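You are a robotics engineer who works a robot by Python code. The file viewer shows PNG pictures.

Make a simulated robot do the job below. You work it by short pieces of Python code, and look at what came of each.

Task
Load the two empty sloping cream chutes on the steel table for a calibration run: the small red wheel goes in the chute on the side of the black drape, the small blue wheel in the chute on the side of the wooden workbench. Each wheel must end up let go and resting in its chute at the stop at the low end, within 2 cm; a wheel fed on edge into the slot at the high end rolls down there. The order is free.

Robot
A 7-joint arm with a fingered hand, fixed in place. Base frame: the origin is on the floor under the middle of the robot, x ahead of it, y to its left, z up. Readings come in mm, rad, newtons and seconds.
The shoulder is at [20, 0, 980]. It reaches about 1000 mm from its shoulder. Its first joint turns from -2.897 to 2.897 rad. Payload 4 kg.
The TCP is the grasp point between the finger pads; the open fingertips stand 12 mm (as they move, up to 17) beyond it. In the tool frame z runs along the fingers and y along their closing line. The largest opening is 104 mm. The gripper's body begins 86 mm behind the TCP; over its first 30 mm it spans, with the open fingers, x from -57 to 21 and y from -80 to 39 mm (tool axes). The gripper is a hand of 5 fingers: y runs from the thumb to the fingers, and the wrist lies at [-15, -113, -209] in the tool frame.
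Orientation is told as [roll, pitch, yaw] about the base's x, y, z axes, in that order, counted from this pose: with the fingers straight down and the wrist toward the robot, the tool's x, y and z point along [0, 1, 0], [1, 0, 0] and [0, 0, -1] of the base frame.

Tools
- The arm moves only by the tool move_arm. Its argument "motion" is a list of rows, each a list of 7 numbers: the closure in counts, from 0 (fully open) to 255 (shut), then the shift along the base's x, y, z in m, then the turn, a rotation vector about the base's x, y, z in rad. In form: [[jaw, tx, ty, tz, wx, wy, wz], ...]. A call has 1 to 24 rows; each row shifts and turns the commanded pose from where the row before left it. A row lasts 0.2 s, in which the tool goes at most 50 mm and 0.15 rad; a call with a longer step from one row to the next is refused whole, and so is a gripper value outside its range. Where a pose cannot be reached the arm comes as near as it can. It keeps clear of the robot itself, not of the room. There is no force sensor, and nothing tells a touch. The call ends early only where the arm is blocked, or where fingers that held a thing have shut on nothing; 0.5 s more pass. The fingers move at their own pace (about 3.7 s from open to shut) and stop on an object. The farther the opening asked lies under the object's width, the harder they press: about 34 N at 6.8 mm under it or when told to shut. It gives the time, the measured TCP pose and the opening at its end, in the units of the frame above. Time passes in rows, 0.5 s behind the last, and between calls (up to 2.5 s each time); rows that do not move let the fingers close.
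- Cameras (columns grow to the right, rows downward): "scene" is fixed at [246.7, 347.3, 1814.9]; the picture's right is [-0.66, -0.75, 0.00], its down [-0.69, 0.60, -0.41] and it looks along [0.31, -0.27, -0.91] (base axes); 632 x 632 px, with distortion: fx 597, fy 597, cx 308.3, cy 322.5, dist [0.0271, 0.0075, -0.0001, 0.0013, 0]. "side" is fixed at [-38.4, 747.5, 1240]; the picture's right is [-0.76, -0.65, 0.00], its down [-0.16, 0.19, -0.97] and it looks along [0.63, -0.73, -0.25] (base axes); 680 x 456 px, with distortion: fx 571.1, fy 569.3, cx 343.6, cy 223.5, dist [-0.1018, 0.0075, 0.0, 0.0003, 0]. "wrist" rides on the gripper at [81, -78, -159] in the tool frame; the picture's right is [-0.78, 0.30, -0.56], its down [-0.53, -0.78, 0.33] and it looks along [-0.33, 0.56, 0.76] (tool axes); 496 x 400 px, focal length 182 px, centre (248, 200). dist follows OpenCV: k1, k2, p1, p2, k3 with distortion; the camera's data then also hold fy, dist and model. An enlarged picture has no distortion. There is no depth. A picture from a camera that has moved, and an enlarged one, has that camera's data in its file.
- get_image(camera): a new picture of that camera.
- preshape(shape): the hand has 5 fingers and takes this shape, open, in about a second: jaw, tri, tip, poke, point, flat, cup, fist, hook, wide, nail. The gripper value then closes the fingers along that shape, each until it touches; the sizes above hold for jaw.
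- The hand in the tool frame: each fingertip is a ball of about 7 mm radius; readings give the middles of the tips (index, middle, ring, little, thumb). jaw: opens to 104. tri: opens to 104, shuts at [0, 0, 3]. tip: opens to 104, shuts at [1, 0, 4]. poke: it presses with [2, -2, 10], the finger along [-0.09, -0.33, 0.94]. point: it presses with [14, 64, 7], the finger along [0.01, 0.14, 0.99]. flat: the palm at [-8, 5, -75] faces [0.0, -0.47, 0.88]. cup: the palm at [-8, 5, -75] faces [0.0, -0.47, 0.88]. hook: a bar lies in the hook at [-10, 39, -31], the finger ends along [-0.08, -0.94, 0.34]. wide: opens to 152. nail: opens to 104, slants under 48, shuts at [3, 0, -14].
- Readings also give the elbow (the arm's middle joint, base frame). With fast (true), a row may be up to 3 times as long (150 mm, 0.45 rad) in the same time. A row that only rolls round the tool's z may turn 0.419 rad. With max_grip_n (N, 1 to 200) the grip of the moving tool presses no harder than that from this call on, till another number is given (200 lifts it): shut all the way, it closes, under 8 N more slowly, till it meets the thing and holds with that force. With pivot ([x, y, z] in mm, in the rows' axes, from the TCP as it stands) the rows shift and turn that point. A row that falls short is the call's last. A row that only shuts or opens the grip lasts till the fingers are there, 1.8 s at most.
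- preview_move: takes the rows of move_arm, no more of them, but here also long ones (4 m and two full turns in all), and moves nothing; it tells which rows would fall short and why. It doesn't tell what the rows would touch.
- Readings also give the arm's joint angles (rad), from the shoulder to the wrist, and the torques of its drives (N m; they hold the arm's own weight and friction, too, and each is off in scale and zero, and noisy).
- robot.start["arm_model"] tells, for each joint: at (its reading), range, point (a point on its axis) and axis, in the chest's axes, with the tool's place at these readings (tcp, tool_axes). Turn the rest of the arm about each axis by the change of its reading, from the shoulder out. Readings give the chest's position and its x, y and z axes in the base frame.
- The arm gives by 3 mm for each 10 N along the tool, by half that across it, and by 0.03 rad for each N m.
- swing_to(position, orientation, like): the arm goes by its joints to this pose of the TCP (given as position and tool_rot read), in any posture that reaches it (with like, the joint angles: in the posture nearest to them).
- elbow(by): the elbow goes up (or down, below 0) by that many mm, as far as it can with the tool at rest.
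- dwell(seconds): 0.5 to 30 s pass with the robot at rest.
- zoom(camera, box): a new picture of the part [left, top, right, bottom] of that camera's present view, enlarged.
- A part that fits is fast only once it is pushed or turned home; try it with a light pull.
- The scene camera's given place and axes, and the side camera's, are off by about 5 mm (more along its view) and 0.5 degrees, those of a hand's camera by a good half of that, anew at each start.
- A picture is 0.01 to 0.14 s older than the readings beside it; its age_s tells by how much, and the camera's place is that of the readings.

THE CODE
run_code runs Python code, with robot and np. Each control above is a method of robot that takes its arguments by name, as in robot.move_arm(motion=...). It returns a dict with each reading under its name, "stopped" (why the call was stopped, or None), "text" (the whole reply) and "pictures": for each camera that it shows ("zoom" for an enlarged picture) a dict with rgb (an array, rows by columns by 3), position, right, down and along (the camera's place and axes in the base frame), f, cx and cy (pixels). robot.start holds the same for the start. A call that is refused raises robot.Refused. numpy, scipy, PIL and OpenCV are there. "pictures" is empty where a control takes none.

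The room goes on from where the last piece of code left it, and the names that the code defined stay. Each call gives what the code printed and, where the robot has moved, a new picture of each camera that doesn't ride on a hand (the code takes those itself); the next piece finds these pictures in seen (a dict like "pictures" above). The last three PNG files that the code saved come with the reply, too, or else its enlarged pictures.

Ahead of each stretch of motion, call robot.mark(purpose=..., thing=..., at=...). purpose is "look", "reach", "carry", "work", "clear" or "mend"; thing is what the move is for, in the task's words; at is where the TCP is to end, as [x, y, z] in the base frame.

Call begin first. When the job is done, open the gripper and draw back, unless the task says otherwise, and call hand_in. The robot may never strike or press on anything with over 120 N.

Request:
begin()

```text
The code runs in /workdir/runs/start0.
t: 0.0
position: [415.7, -116.6, 1097.7]
tool_rot: [-0.001, -0.002, 0.0]
grip_width: 103.6
shape: jaw
fingertips: [[6.1, 58.4, 3.3], [-10.8, 58.6, 3.7], [-27.8, 58.1, 0.3], [-43.6, 57.0, -19.1], [0.2, -59.2, 1.4]]
joint angles: [-0.426, -0.243, -0.709, 1.868, 0.044, 0.841, -0.337]
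joint torques: [-0.07, -2.34, 1.83, -10.46, 0.28, -0.7, 0.07]
elbow: [-64.3, -38.9, 1347.5]
chest position: [-0.6, 0.1, 979.5]
chest axes: [[1.0, -0.0002, 0.0], [0.0002, 1.0, 0.0], [0.0, 0.0, 1.0]]
at 0 s; pictures: scene, side
```

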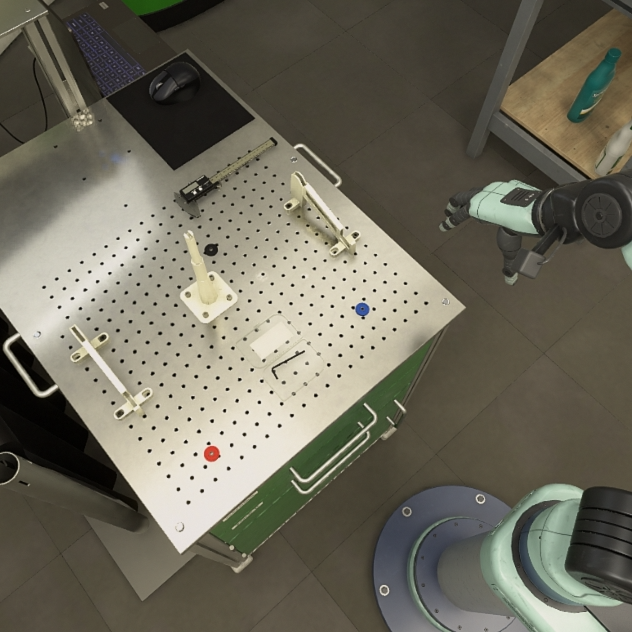

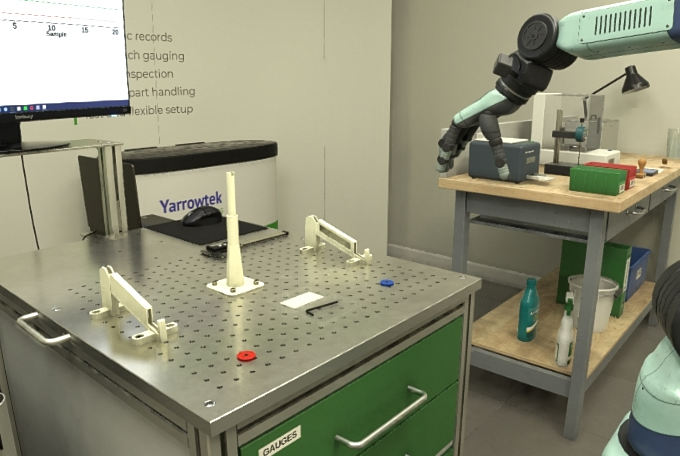

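```python
from PIL import Image
import json
print(robot.start.keys())
print(robot.start['arm_model'])
print(robot.start['text'])
def sv(p,n):
    Image.fromarray(p['rgb']).save(n)
Z={}
def zoom(name,cam,box):
    r=robot.zoom(camera=cam,box=box); p=r['pictures']['zoom']; Z[name]=p; sv(p,name+'.png'); print(name,p['rgb'].shape,{k:v for k,v in p.items() if k!='rgb'}); return p
zoom('sc_A','scene',[55,315,165,425])
zoom('si_A','side',[80,250,190,360])
zoom('si_B','side',[290,195,390,295])
```

```text
dict_keys(['stopped', 'text', 't', 'position', 'tool_rot', 'grip_width', 'shape', 'fingertips', 'joint angles', 'joint torques', 'elbow', 'chest position', 'chest axes', 'pictures', 'arm_model'])
{'at': [-0.42586, -0.24225, -0.70913, 1.8675, 0.04451, 0.84107, -0.33772], 'range': [[-2.86234, 2.86234], [-1.46608, 2.05949], [-2.56563, 2.56563], [0.03491, 2.6529], [-2.86234, 2.86234], [-2.00713, 2.00713], [-3.00197, 3.00197]], 'point': [[20.0, 0.0, -190.0], [20.0, 0.0, 0.0], [-4.9, -11.3, 110.7], [-63.0, -37.7, 368.9], [54.0, -67.7, 355.6], [302.8, -131.5, 327.2], [344.9, -131.5, 271.3]], 'axis': [[0.0, 0.0, -1.0], [-0.413, 0.9107, 0.0], [-0.2185, -0.0991, 0.9708], [0.2622, 0.9523, 0.1562], [0.9628, -0.2471, -0.1096], [0.2648, 0.9434, 0.1997], [0.6016, 0.0002, -0.7988]], 'slides': [False, False, False, False, False, False, False], 'tcp': [416.2, -116.5, 118.0], 'tool_axes': [[0.0002, 1.0, 0.0005], [1.0, -0.0002, -0.0003], [-0.0003, 0.0005, -1.0]]}
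t: 0.0
position: [415.7, -116.6, 1097.7]
tool_rot: [-0.001, -0.002, 0.0]
grip_width: 103.6
shape: jaw
fingertips: [[6.1, 58.4, 3.3], [-10.8, 58.6, 3.7], [-27.8, 58.1, 0.3], [-43.6, 57.0, -19.1], [0.2, -59.2, 1.4]]
joint angles: [-0.426, -0.243, -0.709, 1.868, 0.044, 0.841, -0.337]
joint torques: [-0.07, -2.34, 1.83, -10.46, 0.28, -0.7, 0.07]
elbow: [-64.3, -38.9, 1347.5]
chest position: [-0.6, 0.1, 979.5]
chest axes: [[1.0, -0.0002, 0.0], [0.0002, 1.0, 0.0], [0.0, 0.0, 1.0]]
sc_A (632, 632, 3) {'position': array([ 246.7,  347.3, 1814.9]), 'right': array([-0.6573, -0.7536,  0.    ]), 'down': array([-0.6873,  0.5995, -0.4101]), 'along': array([ 0.309 , -0.2696, -0.912 ]), 'f': 3435.9, 'cx': 1454.1, 'cy': 43.1, 'age_s': 0.077}
si_A (455, 680, 3) {'position': array([ -38.4,  747.5, 1240. ]), 'right': array([-0.7562, -0.6543,  0.    ]), 'down': array([-0.1608,  0.1859, -0.9693]), 'along': array([ 0.6342, -0.733 , -0.2458]), 'f': 2278.2, 'cx': 1190.2, 'cy': -107.0, 'age_s': 0.07}
si_B (455, 680, 3) {'position': array([ -38.4,  747.5, 1240. ]), 'right': array([-0.7562, -0.6543,  0.    ]), 'down': array([-0.1608,  0.1859, -0.9693]), 'along': array([ 0.6342, -0.733 , -0.2458]), 'f': 2586.6, 'cx': 356.4, 'cy': 129.6, 'age_s': 0.07}
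at 0 s; pictures: sc_A.png, si_A.png, si_B.png
```

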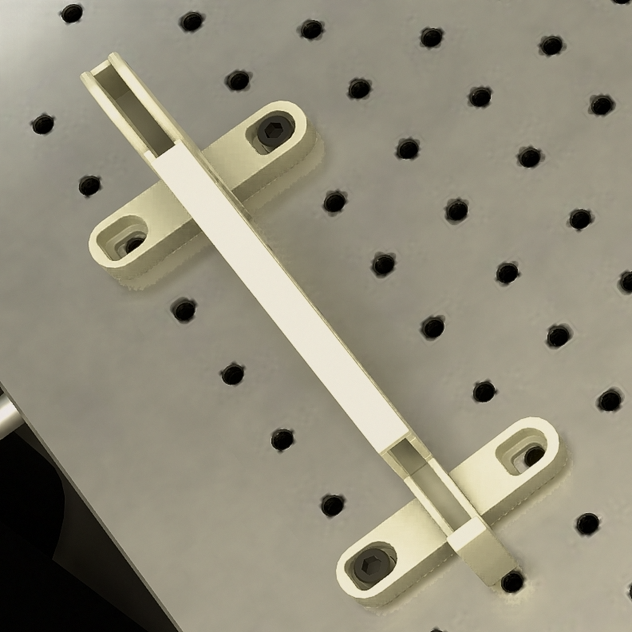

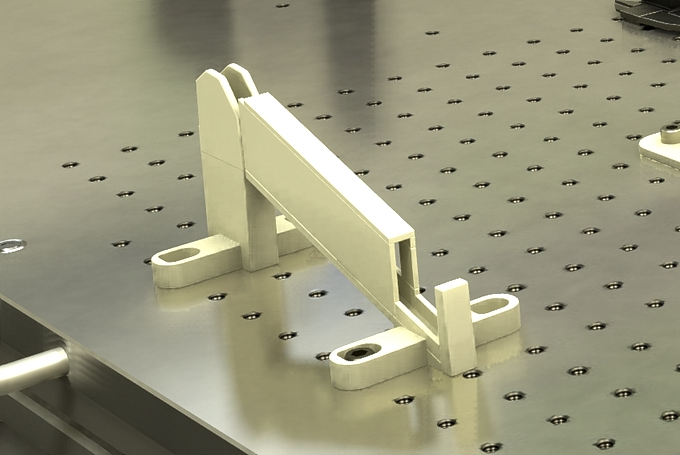

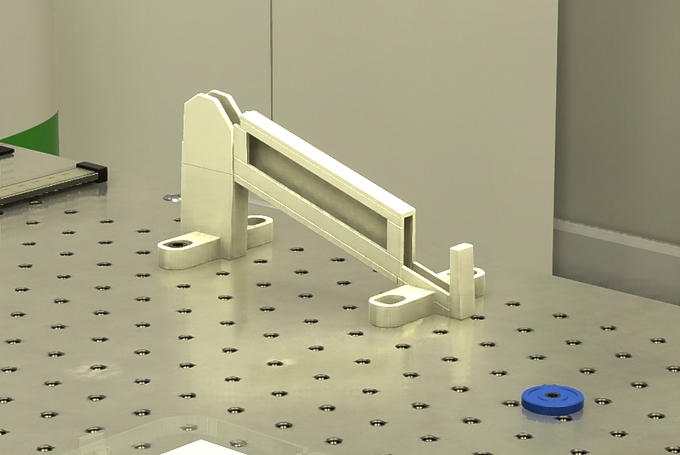

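```python
zoom('sc_B','scene',[270,160,375,265])
zoom('sc_red','scene',[182,424,242,484])
zoom('sc_blue','scene',[332,280,392,340])
```

```text
sc_B (632, 632, 3) {'position': array([ 246.7,  347.3, 1814.9]), 'right': array([-0.6573, -0.7536,  0.    ]), 'down': array([-0.6873,  0.5995, -0.4101]), 'along': array([ 0.309 , -0.2696, -0.912 ]), 'f': 3596.2, 'cx': 230.7, 'cy': 977.3, 'age_s': 0.077}
sc_red (632, 632, 3) {'position': array([ 246.7,  347.3, 1814.9]), 'right': array([-0.6573, -0.7536,  0.    ]), 'down': array([-0.6873,  0.5995, -0.4101]), 'along': array([ 0.309 , -0.2696, -0.912 ]), 'f': 6288.4, 'cx': 1329.2, 'cy': -1066.6, 'age_s': 0.077}
sc_blue (632, 632, 3) {'position': array([ 246.7,  347.3, 1814.9]), 'right': array([-0.6573, -0.7536,  0.    ]), 'down': array([-0.6873,  0.5995, -0.4101]), 'along': array([ 0.309 , -0.2696, -0.912 ]), 'f': 6288.4, 'cx': -249.5, 'cy': 447.2, 'age_s': 0.077}
at 0 s; pictures: sc_B.png, sc_red.png, sc_blue.png
```

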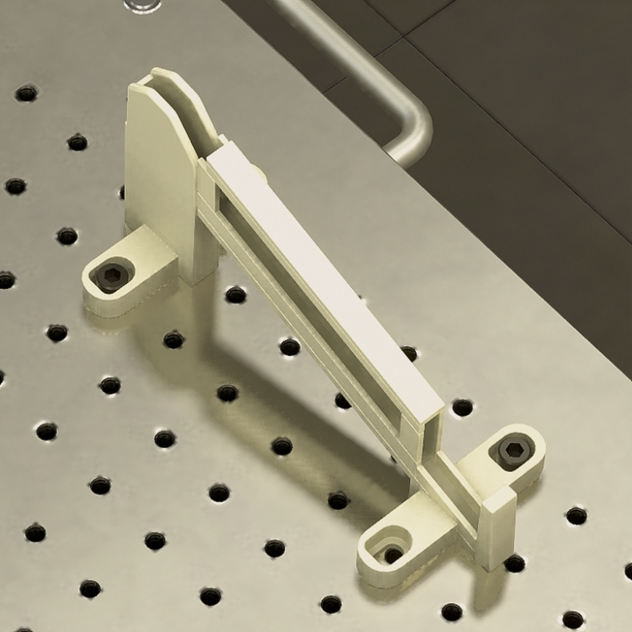

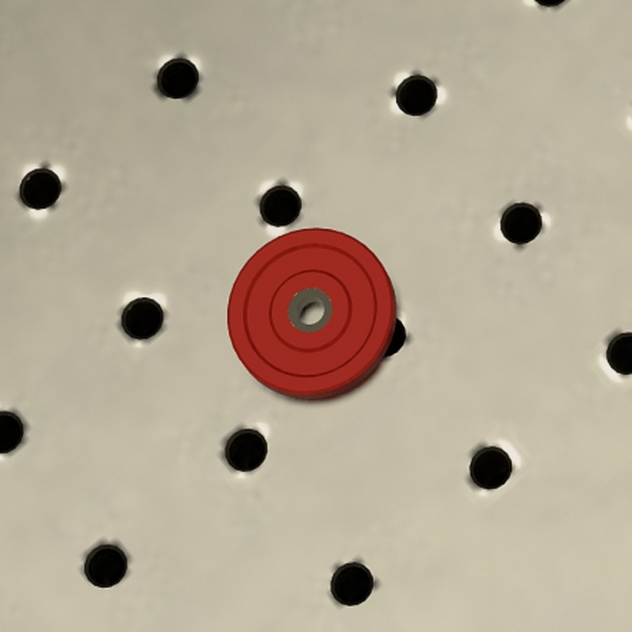

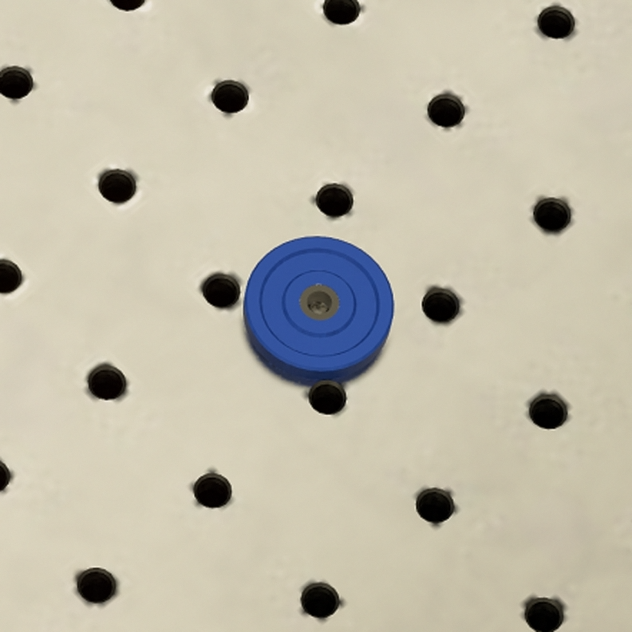

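```python
zoom('si_red','side',[207,330,287,383])
zoom('si_blue','side',[347,256,427,309])
zoom('sc_left','scene',[0,300,300,600])
```

```text
si_red (455, 680, 3) {'position': array([ -38.4,  747.5, 1240. ]), 'right': array([-0.7562, -0.6543,  0.    ]), 'down': array([-0.1608,  0.1859, -0.9693]), 'along': array([ 0.6342, -0.733 , -0.2458]), 'f': 4731.1, 'cx': 1149.3, 'cy': -889.2, 'age_s': 0.07}
si_blue (455, 680, 3) {'position': array([ -38.4,  747.5, 1240. ]), 'right': array([-0.7562, -0.6543,  0.    ]), 'down': array([-0.1608,  0.1859, -0.9693]), 'along': array([ 0.6342, -0.733 , -0.2458]), 'f': 4832.3, 'cx': -29.0, 'cy': -274.7, 'age_s': 0.07}
sc_left (632, 632, 3) {'position': array([ 246.7,  347.3, 1814.9]), 'right': array([-0.6573, -0.7536,  0.    ]), 'down': array([-0.6873,  0.5995, -0.4101]), 'along': array([ 0.309 , -0.2696, -0.912 ]), 'f': 1264.6, 'cx': 649.4, 'cy': 47.5, 'age_s': 0.077}
at 0 s; pictures: si_red.png, si_blue.png, sc_left.png
```

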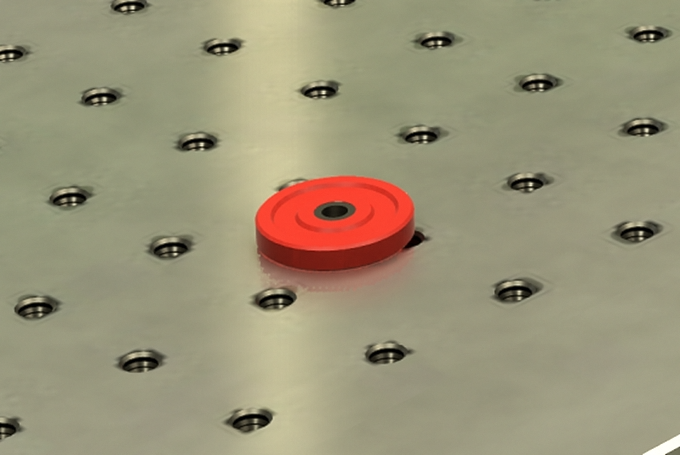

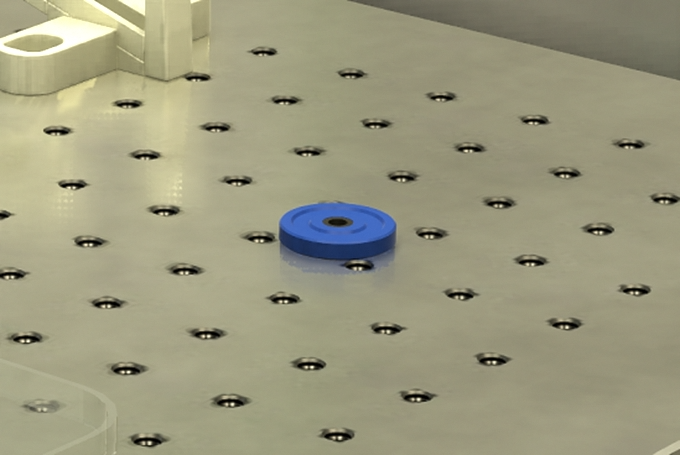

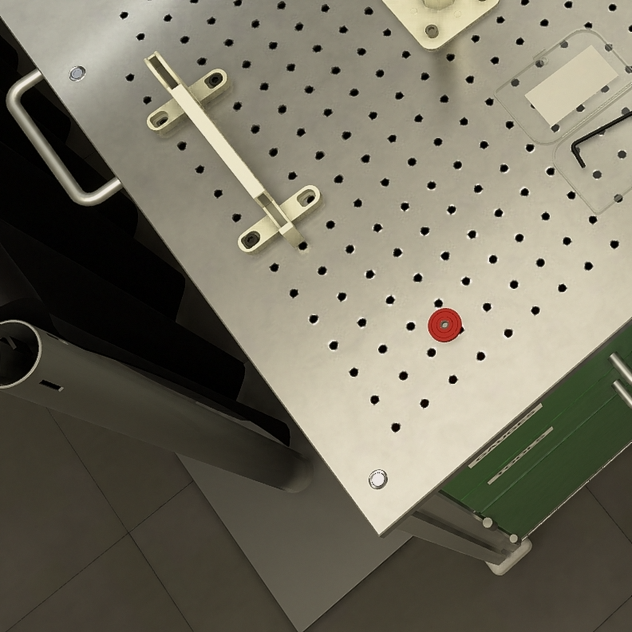

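```python
def ray(p,u,v):
    d=np.array(p['along'])+np.array(p['right'])*(u-p['cx'])/p['f']+np.array(p['down'])*(v-p['cy'])/p.get('fy',p['f'])
    return np.array(p['position'],float),d/np.linalg.norm(d)
def tri(rs):
    A=np.zeros((3,3));b=np.zeros(3)
    for o,d in rs:
        M=np.eye(3)-np.outer(d,d);A+=M;b+=M@o
    x=np.linalg.solve(A,b)
    return x,[np.linalg.norm(np.cross(x-o,d)) for o,d in rs]
np.set_printoptions(precision=2,suppress=True,linewidth=160)
print('red',tri([ray(Z['sc_red'],310,310),ray(Z['si_red'],334,211)]))
print('blue',tri([ray(Z['sc_blue'],319,302),ray(Z['si_blue'],338,222)]))
print('A stop',tri([ray(Z['sc_A'],467,534),ray(Z['si_A'],452,284)]))
print('B stop',tri([ray(Z['sc_B'],498,498),ray(Z['si_B'],461,246)]))
print('A roof hi',tri([ray(Z['sc_A'],167,151),ray(Z['si_A'],256,96)]))
print('B roof hi',tri([ray(Z['sc_B'],219,149),ray(Z['si_B'],248,112)]))
print('A roof lo',tri([ray(Z['sc_A'],394,441),ray(Z['si_A'],402,234)]))
print('B roof lo',tri([ray(Z['sc_B'],431,412),ray(Z['si_B'],409,211)]))
for c in robot.start['pictures']: print({k:v for k,v in robot.start['pictures'][c].items() if k!='rgb'})
r=robot.get_image(camera='wrist'); p=r['pictures']['wrist']; print({k:v for k,v in p.items() if k!='rgb'}); sv(p,'w0.png'); W0=p
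zoom('si_hand','side',[410,0,680,200])
zoom('sc_hand','scene',[420,130,620,330])
```

```text
red (array([487.89, 331.53, 899.75]), [np.float64(1.3342706096191732), np.float64(1.334270609619382)])
blue (array([516.82,  -9.86, 897.48]), [np.float64(0.3639581382758607), np.float64(0.3639581382760129)])
A stop (array([611.56, 375.91, 926.26]), [np.float64(1.5182202640184774), np.float64(1.5182202640184495)])
B stop (array([612.9 , -73.85, 923.65]), [np.float64(0.6775675850613944), np.float64(0.6775675850614619)])
A roof hi (array([736.93, 375.25, 963.71]), [np.float64(1.307497889405068), np.float64(1.3074978894052742)])
B roof hi (array([737.13, -75.25, 961.65]), [np.float64(0.6065744997835596), np.float64(0.6065744997835205)])
A roof lo (array([641.6 , 375.7 , 935.91]), [np.float64(1.5430835520250972), np.float64(1.5430835520250474)])
B roof lo (array([642.68, -74.65, 933.27]), [np.float64(0.3079530166670553), np.float64(0.30795301666716646)])
{'position': array([ 246.7,  347.3, 1814.9]), 'right': array([-0.66, -0.75,  0.  ]), 'down': array([-0.69,  0.6 , -0.41]), 'along': array([ 0.31, -0.27, -0.91]), 'f': 597.0, 'cx': 308.3, 'cy': 322.5, 'fy': 597.0, 'dist': array([ 0.03,  0.01, -0.  ,  0.  ,  0.  ]), 'model': 'radial', 'age_s': 0.077}
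{'position': array([ 337.1,  -35.8, 1257.5]), 'right': array([ 0.3 , -0.78,  0.55]), 'down': array([-0.78, -0.53, -0.33]), 'along': array([ 0.55, -0.33, -0.76]), 'f': 182.1, 'cx': 248.0, 'cy': 200.0, 'age_s': 0.049}
{'position': array([ -38.4,  747.5, 1240. ]), 'right': array([-0.76, -0.65,  0.  ]), 'down': array([-0.16,  0.19, -0.97]), 'along': array([ 0.63, -0.73, -0.25]), 'f': 571.1, 'cx': 343.6, 'cy': 223.5, 'fy': 569.3, 'dist': array([-0.1 ,  0.01,  0.  ,  0.  ,  0.  ]), 'model': 'radial', 'age_s': 0.07}
{'position': array([ 337.1,  -35.8, 1257.5]), 'right': array([ 0.3 , -0.78,  0.55]), 'down': array([-0.78, -0.53, -0.33]), 'along': array([ 0.55, -0.33, -0.76]), 'f': 182.1, 'cx': 248.0, 'cy': 200.0, 'age_s': 0.049}
si_hand (455, 680, 3) {'position': array([ -38.4,  747.5, 1240. ]), 'right': array([-0.76, -0.65,  0.  ]), 'down': array([-0.16,  0.19, -0.97]), 'along': array([ 0.63, -0.73, -0.25]), 'f': 1218.8, 'cx': -110.5, 'cy': 505.8, 'age_s': 0.07}
sc_hand (632, 632, 3) {'position': array([ 246.7,  347.3, 1814.9]), 'right': array([-0.66, -0.75,  0.  ]), 'down': array([-0.69,  0.6 , -0.41]), 'along': array([ 0.31, -0.27, -0.91]), 'f': 1894.5, 'cx': -350.1, 'cy': 608.1, 'age_s': 0.077}
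at 0 s; pictures: w0.png, si_hand.png, sc_hand.png
```

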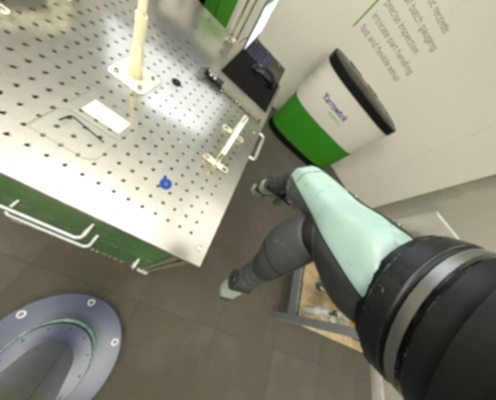

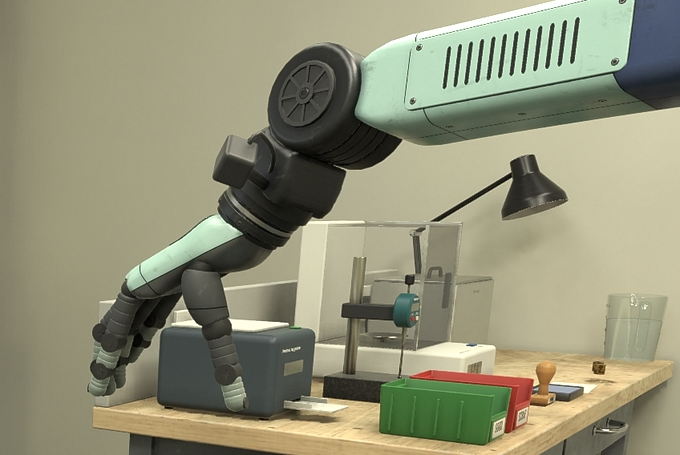

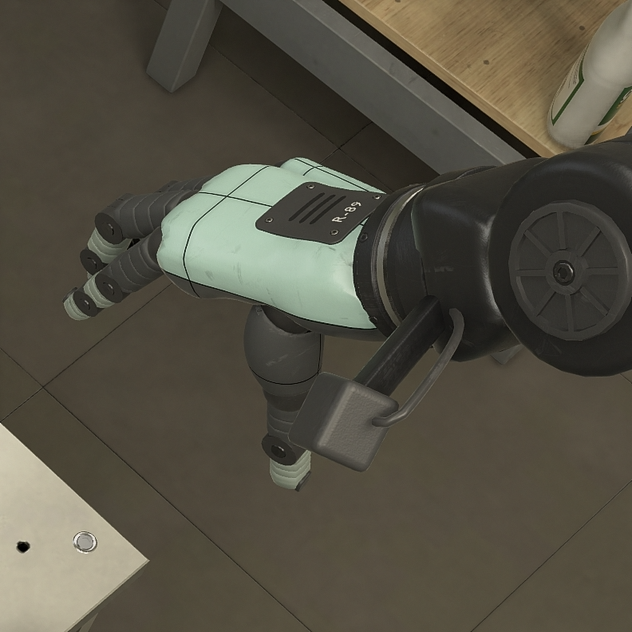

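```python
zoom('sc_post','scene',[150,215,270,335])
zoom('si_post','side',[160,160,310,305])
zoom('si_left','side',[0,256,300,456])
```

```text
sc_post (632, 632, 3) {'position': array([ 246.7,  347.3, 1814.9]), 'right': array([-0.66, -0.75,  0.  ]), 'down': array([-0.69,  0.6 , -0.41]), 'along': array([ 0.31, -0.27, -0.91]), 'f': 3148.4, 'cx': 833.9, 'cy': 566.1, 'age_s': 0.077}
si_post (455, 680, 3) {'position': array([ -38.4,  747.5, 1240. ]), 'right': array([-0.76, -0.65,  0.  ]), 'down': array([-0.16,  0.19, -0.97]), 'along': array([ 0.63, -0.73, -0.25]), 'f': 1766.1, 'cx': 679.5, 'cy': 199.2, 'age_s': 0.07}
si_left (455, 680, 3) {'position': array([ -38.4,  747.5, 1240. ]), 'right': array([-0.76, -0.65,  0.  ]), 'down': array([-0.16,  0.19, -0.97]), 'along': array([ 0.63, -0.73, -0.25]), 'f': 1208.4, 'cx': 772.3, 'cy': -69.0, 'age_s': 0.07}
at 0 s; pictures: sc_post.png, si_post.png, si_left.png
```

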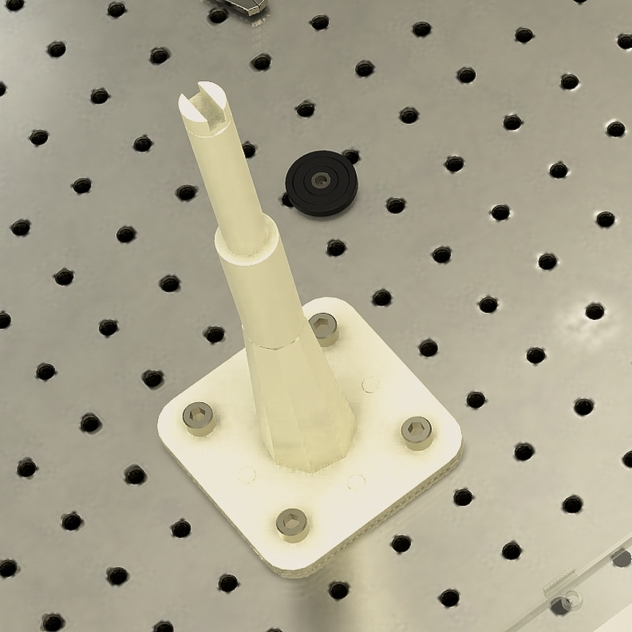

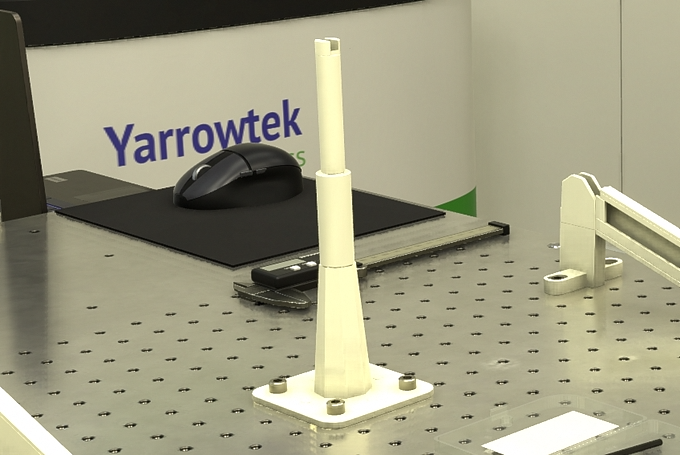

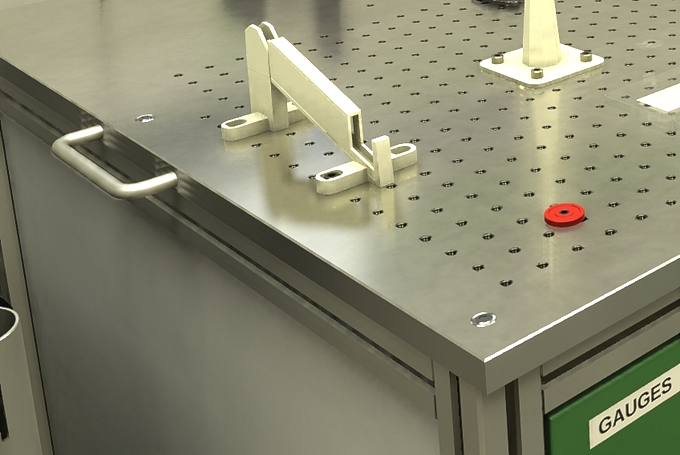

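```python
import cv2
from scipy import ndimage as ndi
from scipy.spatial.transform import Rotation as Rot
from scipy.optimize import least_squares
print('post top',tri([ray(Z['sc_post'],202,102),ray(Z['si_post'],327,39)]))
print('pole',tri([ray(Z['sc_left'],5,353),ray(Z['si_left'],-12,320)]))
print('corner',tri([ray(Z['sc_left'],380,536),ray(Z['si_left'],485,361)]))
def onz(r,z):
    o,d=r; return o+d*(z-o[2])/d[2]
def proj(p,X):
    X=np.atleast_2d(X)-p['position']; z=X@p['along']
    return np.c_[p['cx']+p['f']*(X@p['right'])/z, p['cy']+p.get('fy',p['f'])*(X@p['down'])/z]
def zq(cam,box): return robot.zoom(camera=cam,box=box)['pictures']['zoom']
sc_obs=[]
for l in range(30,430,100):
  for t in range(170,520,100):
    p=zq('scene',[l,t,l+120,t+120])
    g=cv2.GaussianBlur(p['rgb'].mean(2).astype(np.float32),(0,0),0.8)
    bg=ndi.median_filter(g[::4,::4],15); bg=cv2.resize(bg,(632,632))
    m=g<0.33*bg
    lab,n=ndi.label(ndi.binary_fill_holes(m))
    for i,s in enumerate(ndi.find_objects(lab)):
        mm=lab[s]==i+1; a=mm.sum(); h,w=mm.shape
        if 130<a<420 and 0.7<h/w<1.3 and a/(h*w)>0.68 and s[0].start>2 and s[1].start>2 and s[0].stop<630 and s[1].stop<630:
            cy,cx=ndi.center_of_mass(mm); u=cx+s[1].start; v=cy+s[0].start
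            sc_obs.append(((u-p['cx'])/p['f'],(v-p['cy'])/p['f'],*onz(ray(p,u,v),894.5)[:2]))
sc_obs=np.array(sc_obs); print(len(sc_obs))
import matplotlib; matplotlib.use('Agg'); import matplotlib.pyplot as plt
plt.figure(figsize=(9,9)); plt.plot(sc_obs[:,2],sc_obs[:,3],'.'); plt.axis('equal'); plt.grid(); plt.savefig('g.png')
```

```text
post top (array([ 705.86,  171.77, 1093.24]), [np.float64(0.48500670435517823), np.float64(0.48500670435510845)])
pole (array([691.9 , 584.66, 864.55]), [np.float64(6.8046227411897515), np.float64(6.804622741189425)])
corner (array([403.04, 451.17, 896.57]), [np.float64(1.63440727860992), np.float64(1.6344072786099368)])
405
Traceback (most recent call last):
  File "code6", line 29, in <module>
    import matplotlib; matplotlib.use('Agg'); import matplotlib.pyplot as plt
    ^^^^^^^^^^^^^^^^^
ModuleNotFoundError: No module named 'matplotlib'
at 0 s; pictures: 030_zoom.png, 031_zoom.png, 032_zoom.png
```

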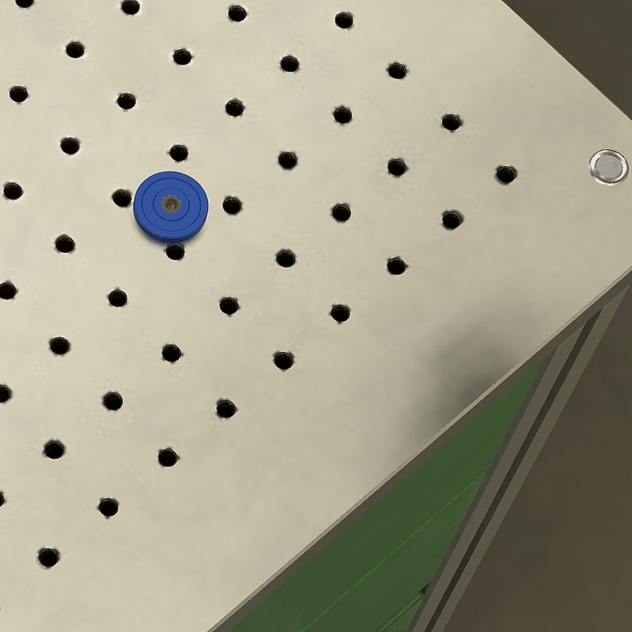

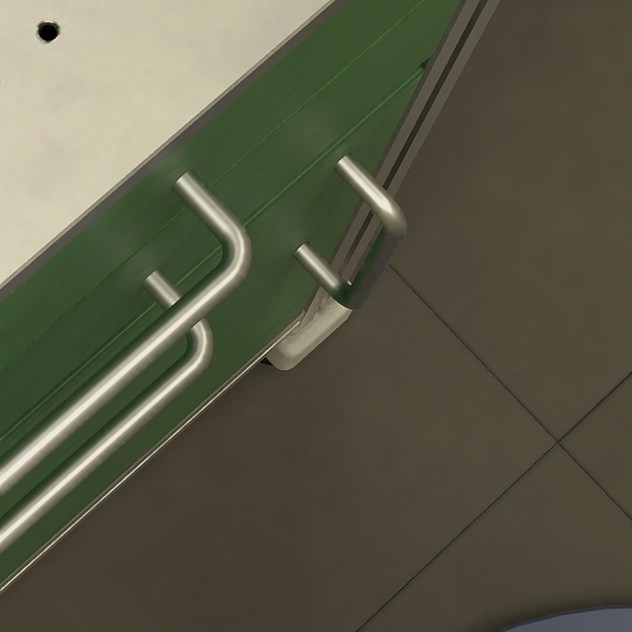

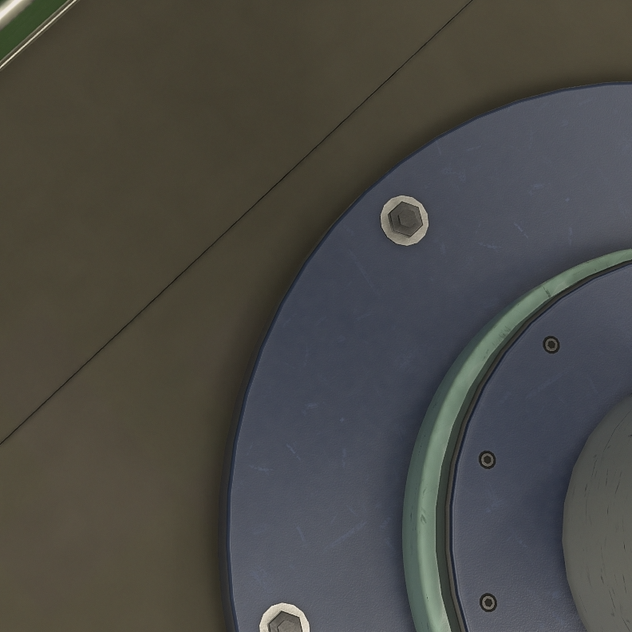

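```python
xy=sc_obs[:,2:]
c0=onz(ray(Z['sc_left'],396,427),894.5)[:2]; print(c0)
ij=np.round((xy-c0)/25); 
for it in range(4):
    A=np.c_[ij,np.ones(len(ij))]
    ok=np.linalg.norm(xy-(c0+25*ij if it==0 else A@M),axis=1)<(7 if it==0 else 2)
    M=np.linalg.lstsq(A[ok],xy[ok],rcond=None)[0]
    ij=np.round((xy-M[2])@np.linalg.inv(M[:2]))
print(np.round(M,4).tolist(),ok.sum(),np.std((A@M-xy)[ok],axis=0),ij[ok].min(0),ij[ok].max(0))
SC=np.c_[sc_obs[ok,:2],ij[ok]]
si=[]
for l,t in [(100,320),(160,340),(220,330),(280,310),(340,290),(370,260),(300,260),(240,290),(160,295),(250,240)]:
    p=zq('side',[l,t,l+90,t+60])
    g=cv2.GaussianBlur(p['rgb'].mean(2).astype(np.float32),(0,0),0.8)
    bg=ndi.median_filter(g[::4,::4],15); bg=cv2.resize(bg,g.shape[::-1])
    m=ndi.binary_fill_holes(ndi.binary_closing(g<0.6*bg,np.ones((5,5))))
    lab,n=ndi.label(m)
    im=p['rgb'].copy()
    for i,s in enumerate(ndi.find_objects(lab)):
        mm=lab[s]==i+1; a=mm.sum(); h,w=mm.shape
        if 70<a<700 and 0.2<h/w<0.7 and 15<w<50 and s[0].start>4 and s[1].start>4 and s[0].stop<450 and s[1].stop<675:
            pts=np.argwhere(mm)[:,::-1].astype(np.int32); Mo=cv2.moments(cv2.convexHull(pts))
            u=Mo['m10']/Mo['m00']+s[1].start; v=Mo['m01']/Mo['m00']+s[0].start
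            si.append(((u-p['cx'])/p['f'],(v-p['cy'])/p['f'],*onz(ray(p,u,v),894.5)[:2]))
            cv2.circle(im,(int(round(u)),int(round(v))),1,(255,0,0),-1)
    if (l,t)==(220,330): Image.fromarray(im).save('d.png')
si=np.array(si); xy=si[:,2:]
ij=np.round((xy-c0)/25)
for it in range(4):
    A=np.c_[ij,np.ones(len(ij))]
    ok=np.linalg.norm(xy-(c0+25*ij if it==0 else A@M),axis=1)<(8 if it==0 else 2.5)
    M=np.linalg.lstsq(A[ok],xy[ok],rcond=None)[0]
    ij=np.round((xy-M[2])@np.linalg.inv(M[:2]))
print(np.round(M,4).tolist(),len(si),ok.sum(),np.std((A@M-xy)[ok],axis=0),ij[ok].min(0),ij[ok].max(0))
SI=np.c_[si[ok,:2],ij[ok]]
zoom('w_tab','wrist',[0,0,280,270])
```

```text
[455.18 401.82]
[[25.2124, -0.0745], [0.1078, 25.1567], [455.345, 402.0801]] 403 [0.15 0.13] [  0. -20.] [20.  0.]
[[24.9114, 0.1656], [0.0917, 24.7537], [454.9934, 397.3141]] 311 305 [0.27 0.32] [ -0. -20.] [16.  0.]
w_tab (400, 496, 3) {'position': array([ 337.1,  -35.8, 1257.5]), 'right': array([ 0.3 , -0.78,  0.55]), 'down': array([-0.78, -0.53, -0.33]), 'along': array([ 0.55, -0.33, -0.76]), 'f': 269.8, 'cx': 367.4, 'cy': 296.3, 'age_s': 0.049}
at 0 s; pictures: d.png, w_tab.png
```

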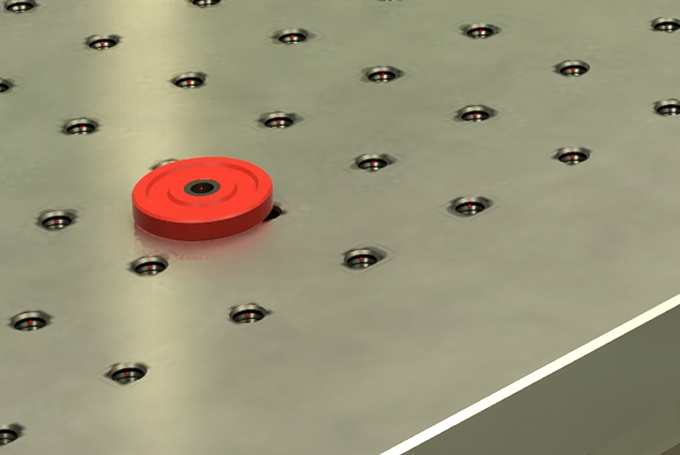

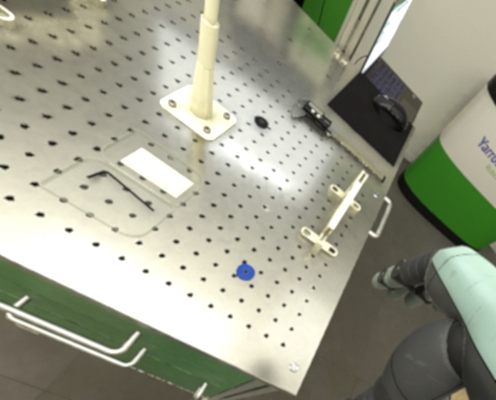

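```python
R0=np.array([[0,1,0],[1,0,0],[0,0,-1.]]).T
def Rtool(r): return Rot.from_euler('xyz',r['tool_rot']).as_matrix()@R0
def Rc(p):
    M=np.c_[p['right'],p['down'],p['along']]; U,_,V=np.linalg.svd(M); return U@V
def corr(p,c):
    R=Rc(p); q=dict(p); q['position']=np.array(p['position'])+R@c[:3]
    R=R@Rot.from_rotvec(c[3:6]).as_matrix(); q['right'],q['down'],q['along']=R.T; return q
def grid(g,ij):
    c,s=np.cos(g[3]),np.sin(g[3]); ij=np.atleast_2d(ij)*25.
    return np.c_[g[0]+c*ij[:,0]-s*ij[:,1],g[1]+s*ij[:,0]+c*ij[:,1],np.full(len(ij),g[2])]
def nproj(p,X):
    X=np.atleast_2d(X)-p['position']; z=X@p['along']; return np.c_[(X@p['right'])/z,(X@p['down'])/z]
PS=robot.start['pictures']['scene']; PI=robot.start['pictures']['side']
WOBS=[]
def res(x):
    g=x[:4]; out=[]
    out.append(((nproj(corr(PS,x[4:10]),grid(g,SC[:,2:]))-SC[:,:2])/4e-4).ravel())
    out.append(((nproj(corr(PI,x[10:16]),grid(g,SI[:,2:]))-SI[:,:2])/6e-4).ravel())
    for k,(p,O) in enumerate(WOBS):
        e=x[22+6*k:28+6*k]
        out.append(((nproj(corr(corr(p,x[16:22]),e),grid(g,O[:,2:]))-O[:,:2])/2e-3).ravel())
        out.append(e/np.array([.6,.6,.6,.002,.002,.002]))
    s=np.array([3,3,6,.006,.006,.006])
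    out+= [x[4:10]/s,x[10:16]/s,x[16:22]/(0.55*s)]
    return np.concatenate(out)
def BA():
    global X,G,CC
    x0=np.r_[455,400,895,0,np.zeros(18+6*len(WOBS))]
    s=least_squares(res,x0,x_scale='jac',loss='soft_l1',f_scale=2.5); X=s.x; G=X[:4]; CC={'scene':X[4:10],'side':X[10:16],'wrist':X[16:22]}
    print('grid',G[:3],round(G[3],5),'sd',np.sqrt(np.diag(np.linalg.inv(s.jac.T@s.jac)))[:3])
    for k in CC: print(k,CC[k][:3],np.degrees(CC[k][3:]))
    r=res(X); print('rms',np.std(r[:2*len(SC)])*.4,np.std(r[2*len(SC):2*len(SC)+2*len(SI)])*.6)
BA()
IJ=np.array([(i,j) for i in range(21) for j in range(-20,1)])
def wholes(p,name=None,tol=6,maxd=560):
    g=p['rgb'].mean(2).astype(np.float32)
    bg=cv2.morphologyEx(g,cv2.MORPH_CLOSE,np.ones((11,11),np.uint8)); d=1-g/np.maximum(bg,1)
    lab,n=ndi.label(d>0.22); q=corr(p,CC['wrist']); O=[]
    for i,s in enumerate(ndi.find_objects(lab)):
        mm=lab[s]==i+1; a=mm.sum()
        if a<3 or a>70 or bg[s].mean()<90: continue
        cy,cx=ndi.center_of_mass(mm*d[s]); u=cx+s[1].start; v=cy+s[0].start
        o,dd=ray(q,u,v)
        if dd[2]>-0.2: continue
        P=onz((o,dd),G[2])
        if np.linalg.norm(P-o)>maxd: continue
        e=np.linalg.norm(grid(G,IJ)-P,axis=1); k=e.argmin()
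        if e[k]<tol: O.append(((u-p['cx'])/p['f'],(v-p['cy'])/p['f'],*IJ[k],*(P-grid(G,IJ[k])[0])[:2]))
    O=np.array(O)
    H,inl=cv2.findHomography(O[:,2:4],O[:,:2],cv2.RANSAC,0.5/p['f']); O=O[inl.ravel()>0]
    print('wrist holes',len(O),'offset',O[:,4:].mean(0),O[:,4:].std(0))
    return O[:,:4]
O=wholes(W0,tol=9); WOBS.append((W0,O)); BA()
def C(n): return corr(Z[n],CC[{'sc':'scene','si':'side','w_':'wrist'}[n[:2]]])
def T2(a,ua,b,ub): 
    x,e=tri([ray(C(a),*ua),ray(C(b),*ub)]); return x,round(float(e[0]),2)
print('red',T2('sc_red',(310,310),'si_red',(334,211)))
print('blue',T2('sc_blue',(319,302),'si_blue',(338,222)))
print('post',T2('sc_post',(202,102),'si_post',(327,39)))
zoom('sc_As','scene',[60,318,100,358]);zoom('si_As','side',[85,258,139,294]);zoom('sc_Bs','scene',[280,163,320,203])
```

```text
grid [451.65 397.3  898.35] 0.00199 sd [2.65 3.01 2.83]
scene [ 0.57 -0.04  2.83] [ 0.06  0.16 -0.34]
side [-0.52 -0.5  -2.18] [ 0.24  0.21 -0.11]
wrist [0. 0. 0.] [0. 0. 0.]
rms 0.06421580886819338 0.1296404373638836
wrist holes 116 offset [1.39 0.79] [0.37 0.37]
grid [452.04 396.72 897.27] 0.00253 sd [1.81 1.69 2.01]
scene [ 0.81 -0.29  4.13] [ 0.06  0.15 -0.37]
side [-0.13  0.35 -1.17] [ 0.24  0.18 -0.11]
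wrist [ 0.03 -0.26 -1.15] [-0.18  0.11 -0.12]
rms 0.06421578963762344 0.12964420788847197
red (array([486.18, 327.85, 901.36]), 0.08)
blue (array([515.02, -12.16, 901.35]), 0.03)
post (array([ 701.56,  171.15, 1096.76]), 0.1)
sc_As (632, 632, 3) {'position': array([ 246.7,  347.3, 1814.9]), 'right': array([-0.66, -0.75,  0.  ]), 'down': array([-0.69,  0.6 , -0.41]), 'along': array([ 0.31, -0.27, -0.91]), 'f': 9350.0, 'cx': 3881.9, 'cy': 74.0, 'age_s': 0.077}
si_As (455, 680, 3) {'position': array([ -38.4,  747.5, 1240. ]), 'right': array([-0.76, -0.65,  0.  ]), 'down': array([-0.16,  0.19, -0.97]), 'along': array([ 0.63, -0.73, -0.25]), 'f': 6771.2, 'cx': 3139.5, 'cy': -409.7, 'age_s': 0.07}
sc_Bs (632, 632, 3) {'position': array([ 246.7,  347.3, 1814.9]), 'right': array([-0.66, -0.75,  0.  ]), 'down': array([-0.69,  0.6 , -0.41]), 'along': array([ 0.31, -0.27, -0.91]), 'f': 9350.0, 'cx': 446.1, 'cy': 2497.3, 'age_s': 0.077}
at 0 s; pictures: sc_As.png, si_As.png, sc_Bs.png
```

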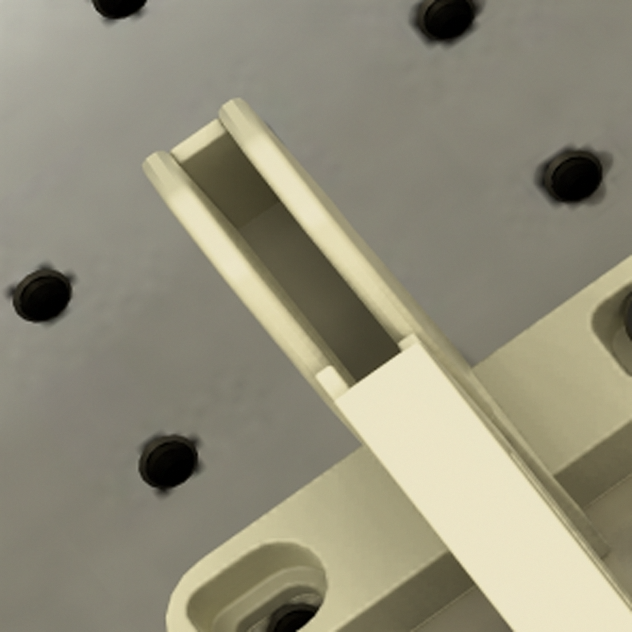

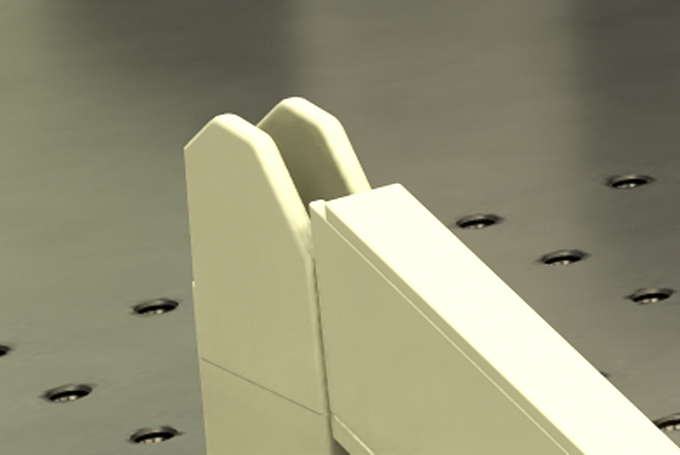

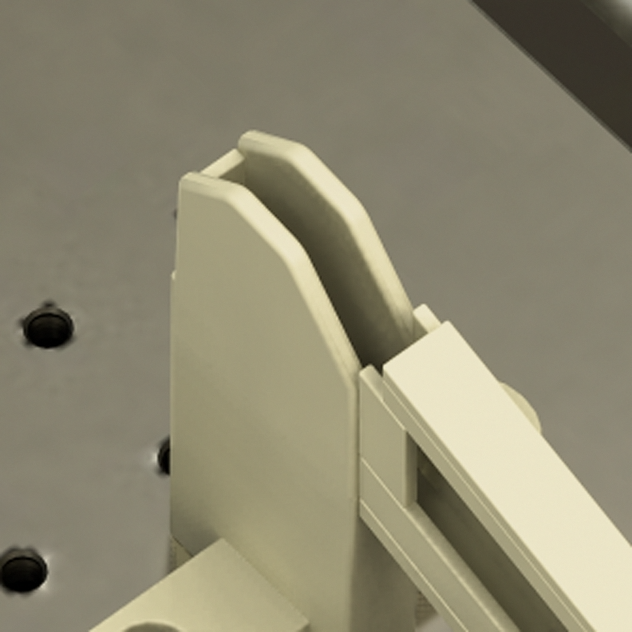

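```python
def ony(r,y):
    o,d=r; return o+d*(y-o[1])/d[1]
print('A roof corners',T2('sc_As',(334,401),'si_As',(326,203)),T2('sc_As',(419,341),'si_As',(399,183)))
a=T2('sc_As',(334,401),'si_As',(326,203))[0]
for uv in [(184,148),(217,117),(254,147),(308,255),(310,203),(202,358),(325,414)]: print('A near plate',uv,ony(ray(C('si_As'),*uv),a[1]))
zoom('si_Bs','side',[292,206,346,242])
print('B roof corners',T2('sc_B',(206,158),'si_B',(241,114)),T2('sc_B',(232,140),'si_B',(255,110)))
b=T2('sc_B',(206,158),'si_B',(241,114))[0]
for uv in [(180,183),(228,200),(288,262),(350,378),(360,372),(361,457),(361,500)]: print('B near plate',uv,ony(ray(C('sc_Bs'),*uv),b[1]))
for n,c in (('sc_red',0),('sc_blue',2)):
    im=Z[n]['rgb'].astype(int); m=(im[...,c]-im[...,1]>35)
    m=ndi.binary_fill_holes(m); cs=max(cv2.findContours(m.astype(np.uint8),cv2.RETR_EXTERNAL,cv2.CHAIN_APPROX_NONE)[0],key=len)[:,0]
    P=np.array([onz(ray(C(n),*u),901.35) for u in cs]); ce={'sc_red':(486.18,327.85),'sc_blue':(515.02,-12.16)}[n]
    print(n,np.percentile(np.linalg.norm(P[:,:2]-ce,axis=1),[5,25,50,75,95]))
for z in (970,973):
  print([onz(ray(C('sc_As'),*uv),z) for uv in [(143,165),(172,153),(180,163),(226,131),(218,120),(240,97)]])
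print([onz(ray(C('sc_As'),*uv),967.5) for uv in [(315,375),(330,365),(397,343),(411,334)]])
```

```text
A roof corners (array([731.84, 377.98, 966.69]), 0.01) (array([731.93, 368.42, 966.74]), 0.13)
A near plate (184, 148) [768.03 377.98 965.69]
A near plate (217, 117) [758.18 377.98 971.94]
A near plate (254, 147) [749.16 377.98 970.03]
A near plate (308, 255) [737.93 377.98 958.56]
A near plate (310, 203) [736.   377.98 965.74]
A near plate (202, 358) [769.33 377.98 937.43]
A near plate (325, 414) [737.8  377.98 937.83]
si_Bs (455, 680, 3) {'position': array([ -38.4,  747.5, 1240. ]), 'right': array([-0.76, -0.65,  0.  ]), 'down': array([-0.16,  0.19, -0.97]), 'along': array([ 0.63, -0.73, -0.25]), 'f': 7189.6, 'cx': 650.1, 'cy': 221.5, 'age_s': 0.07}
B roof corners (array([732.69, -69.98, 967.  ]), 0.17) (array([732.78, -79.61, 967.06]), 0.07)
B near plate (180, 183) [767.56 -69.98 965.29]
B near plate (228, 200) [759.13 -69.98 970.47]
B near plate (288, 262) [748.88 -69.98 969.6 ]
B near plate (350, 378) [738.4  -69.98 959.36]
B near plate (360, 372) [736.68 -69.98 962.17]
B near plate (361, 457) [736.59 -69.98 946.8 ]
B near plate (361, 500) [736.63 -69.98 938.78]
sc_red [11.85 11.91 12.03 12.47 13.06]
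sc_blue [11.6  11.69 11.87 12.24 13.15]
[array([763.58, 378.64, 970.  ]), array([762.84, 375.8 , 970.  ]), array([761.4 , 375.78, 970.  ]), array([761.43, 370.54, 970.  ]), array([762.96, 370.5 , 970.  ]), array([763.68, 367.55, 970.  ])]
[array([761.74, 378.52, 973.  ]), array([761. , 375.7, 973. ]), array([759.57, 375.67, 973.  ]), array([759.59, 370.45, 973.  ]), array([761.12, 370.41, 973.  ]), array([761.84, 367.47, 973.  ])]
[array([734.93, 377.88, 967.5 ]), array([734.88, 376.22, 967.5 ]), array([732.62, 370.03, 967.5 ]), array([732.55, 368.48, 967.5 ])]
at 0 s; pictures: si_Bs.png
```

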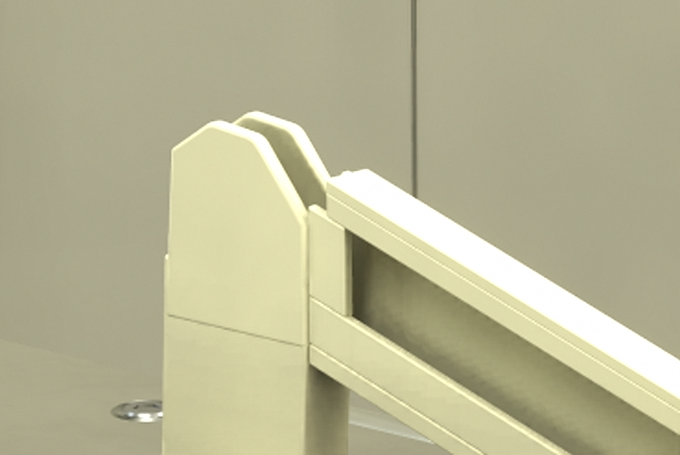

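```python
robot.mark(purpose='reach',thing='small blue wheel',at=[515,-14,905])
r=robot.preshape(shape='nail'); print(r['text']); last=r
def box_at(cam,P,w):
    p={'scene':PS,'side':PI}[cam]; q=corr(p,CC[cam]); n=nproj(q,np.array(P,float))[0]; r2=n@n; k=p['dist']
    n=n*(1+k[0]*r2+k[1]*r2*r2); u=p['cx']+p['f']*n[0]; v=p['cy']+p['fy']*n[1]
    h=w if cam=='scene' else w*456/680
    return [int(round(u-w/2)),int(round(v-h/2)),int(round(u+w/2)),int(round(v+h/2))]
def zoom(name,cam,box,save=True):
    p=zq(cam,box); Z[name]=p
    if save: sv(p,name+'.png')
    return p
def tips(r): return np.array(r['position'])+np.array(r['fingertips'])@Rtool(r).T
tp=tips(r); print(tp)
zoom('si_h','side',box_at('side',np.array(r['position'])+[0,0,35],130))
zoom('si_i','side',box_at('side',tp[0],40))
zoom('si_t','side',box_at('side',tp[4],40))
print(proj(C('si_i'),tp[0]),proj(C('si_t'),tp[4]))
```

```text
t: 0.9
position: [415.7, -116.5, 1097.7]
tool_rot: [-0.001, -0.002, 0.0]
grip_width: 103.2
shape: nail
fingertips: [[0.8, 57.7, 3.0], [-8.9, -2.1, -43.0], [-25.0, -7.3, -50.0], [-36.7, -8.3, -55.8], [0.2, -59.2, 1.4]]
joint angles: [-0.426, -0.243, -0.709, 1.868, 0.044, 0.841, -0.337]
joint torques: [-0.25, -2.17, 1.6, -10.78, 0.32, -0.66, -0.01]
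elbow: [-64.3, -38.9, 1347.5]
chest position: [-0.6, 0.1, 979.5]
chest axes: [[1.0, 0.0, 0.0], [0.0, 1.0, 0.0], [0.0, 0.0, 1.0]]
[[ 473.41 -115.7  1094.81]
 [ 413.51 -125.36 1140.7 ]
 [ 408.3  -141.45 1147.71]
 [ 407.29 -153.14 1153.52]
 [ 356.5  -116.3  1096.18]]
[[332.81 231.86]] [[334.87 222.04]]
at 1 s; pictures: scene, side, si_h.png, si_i.png, si_t.png
```

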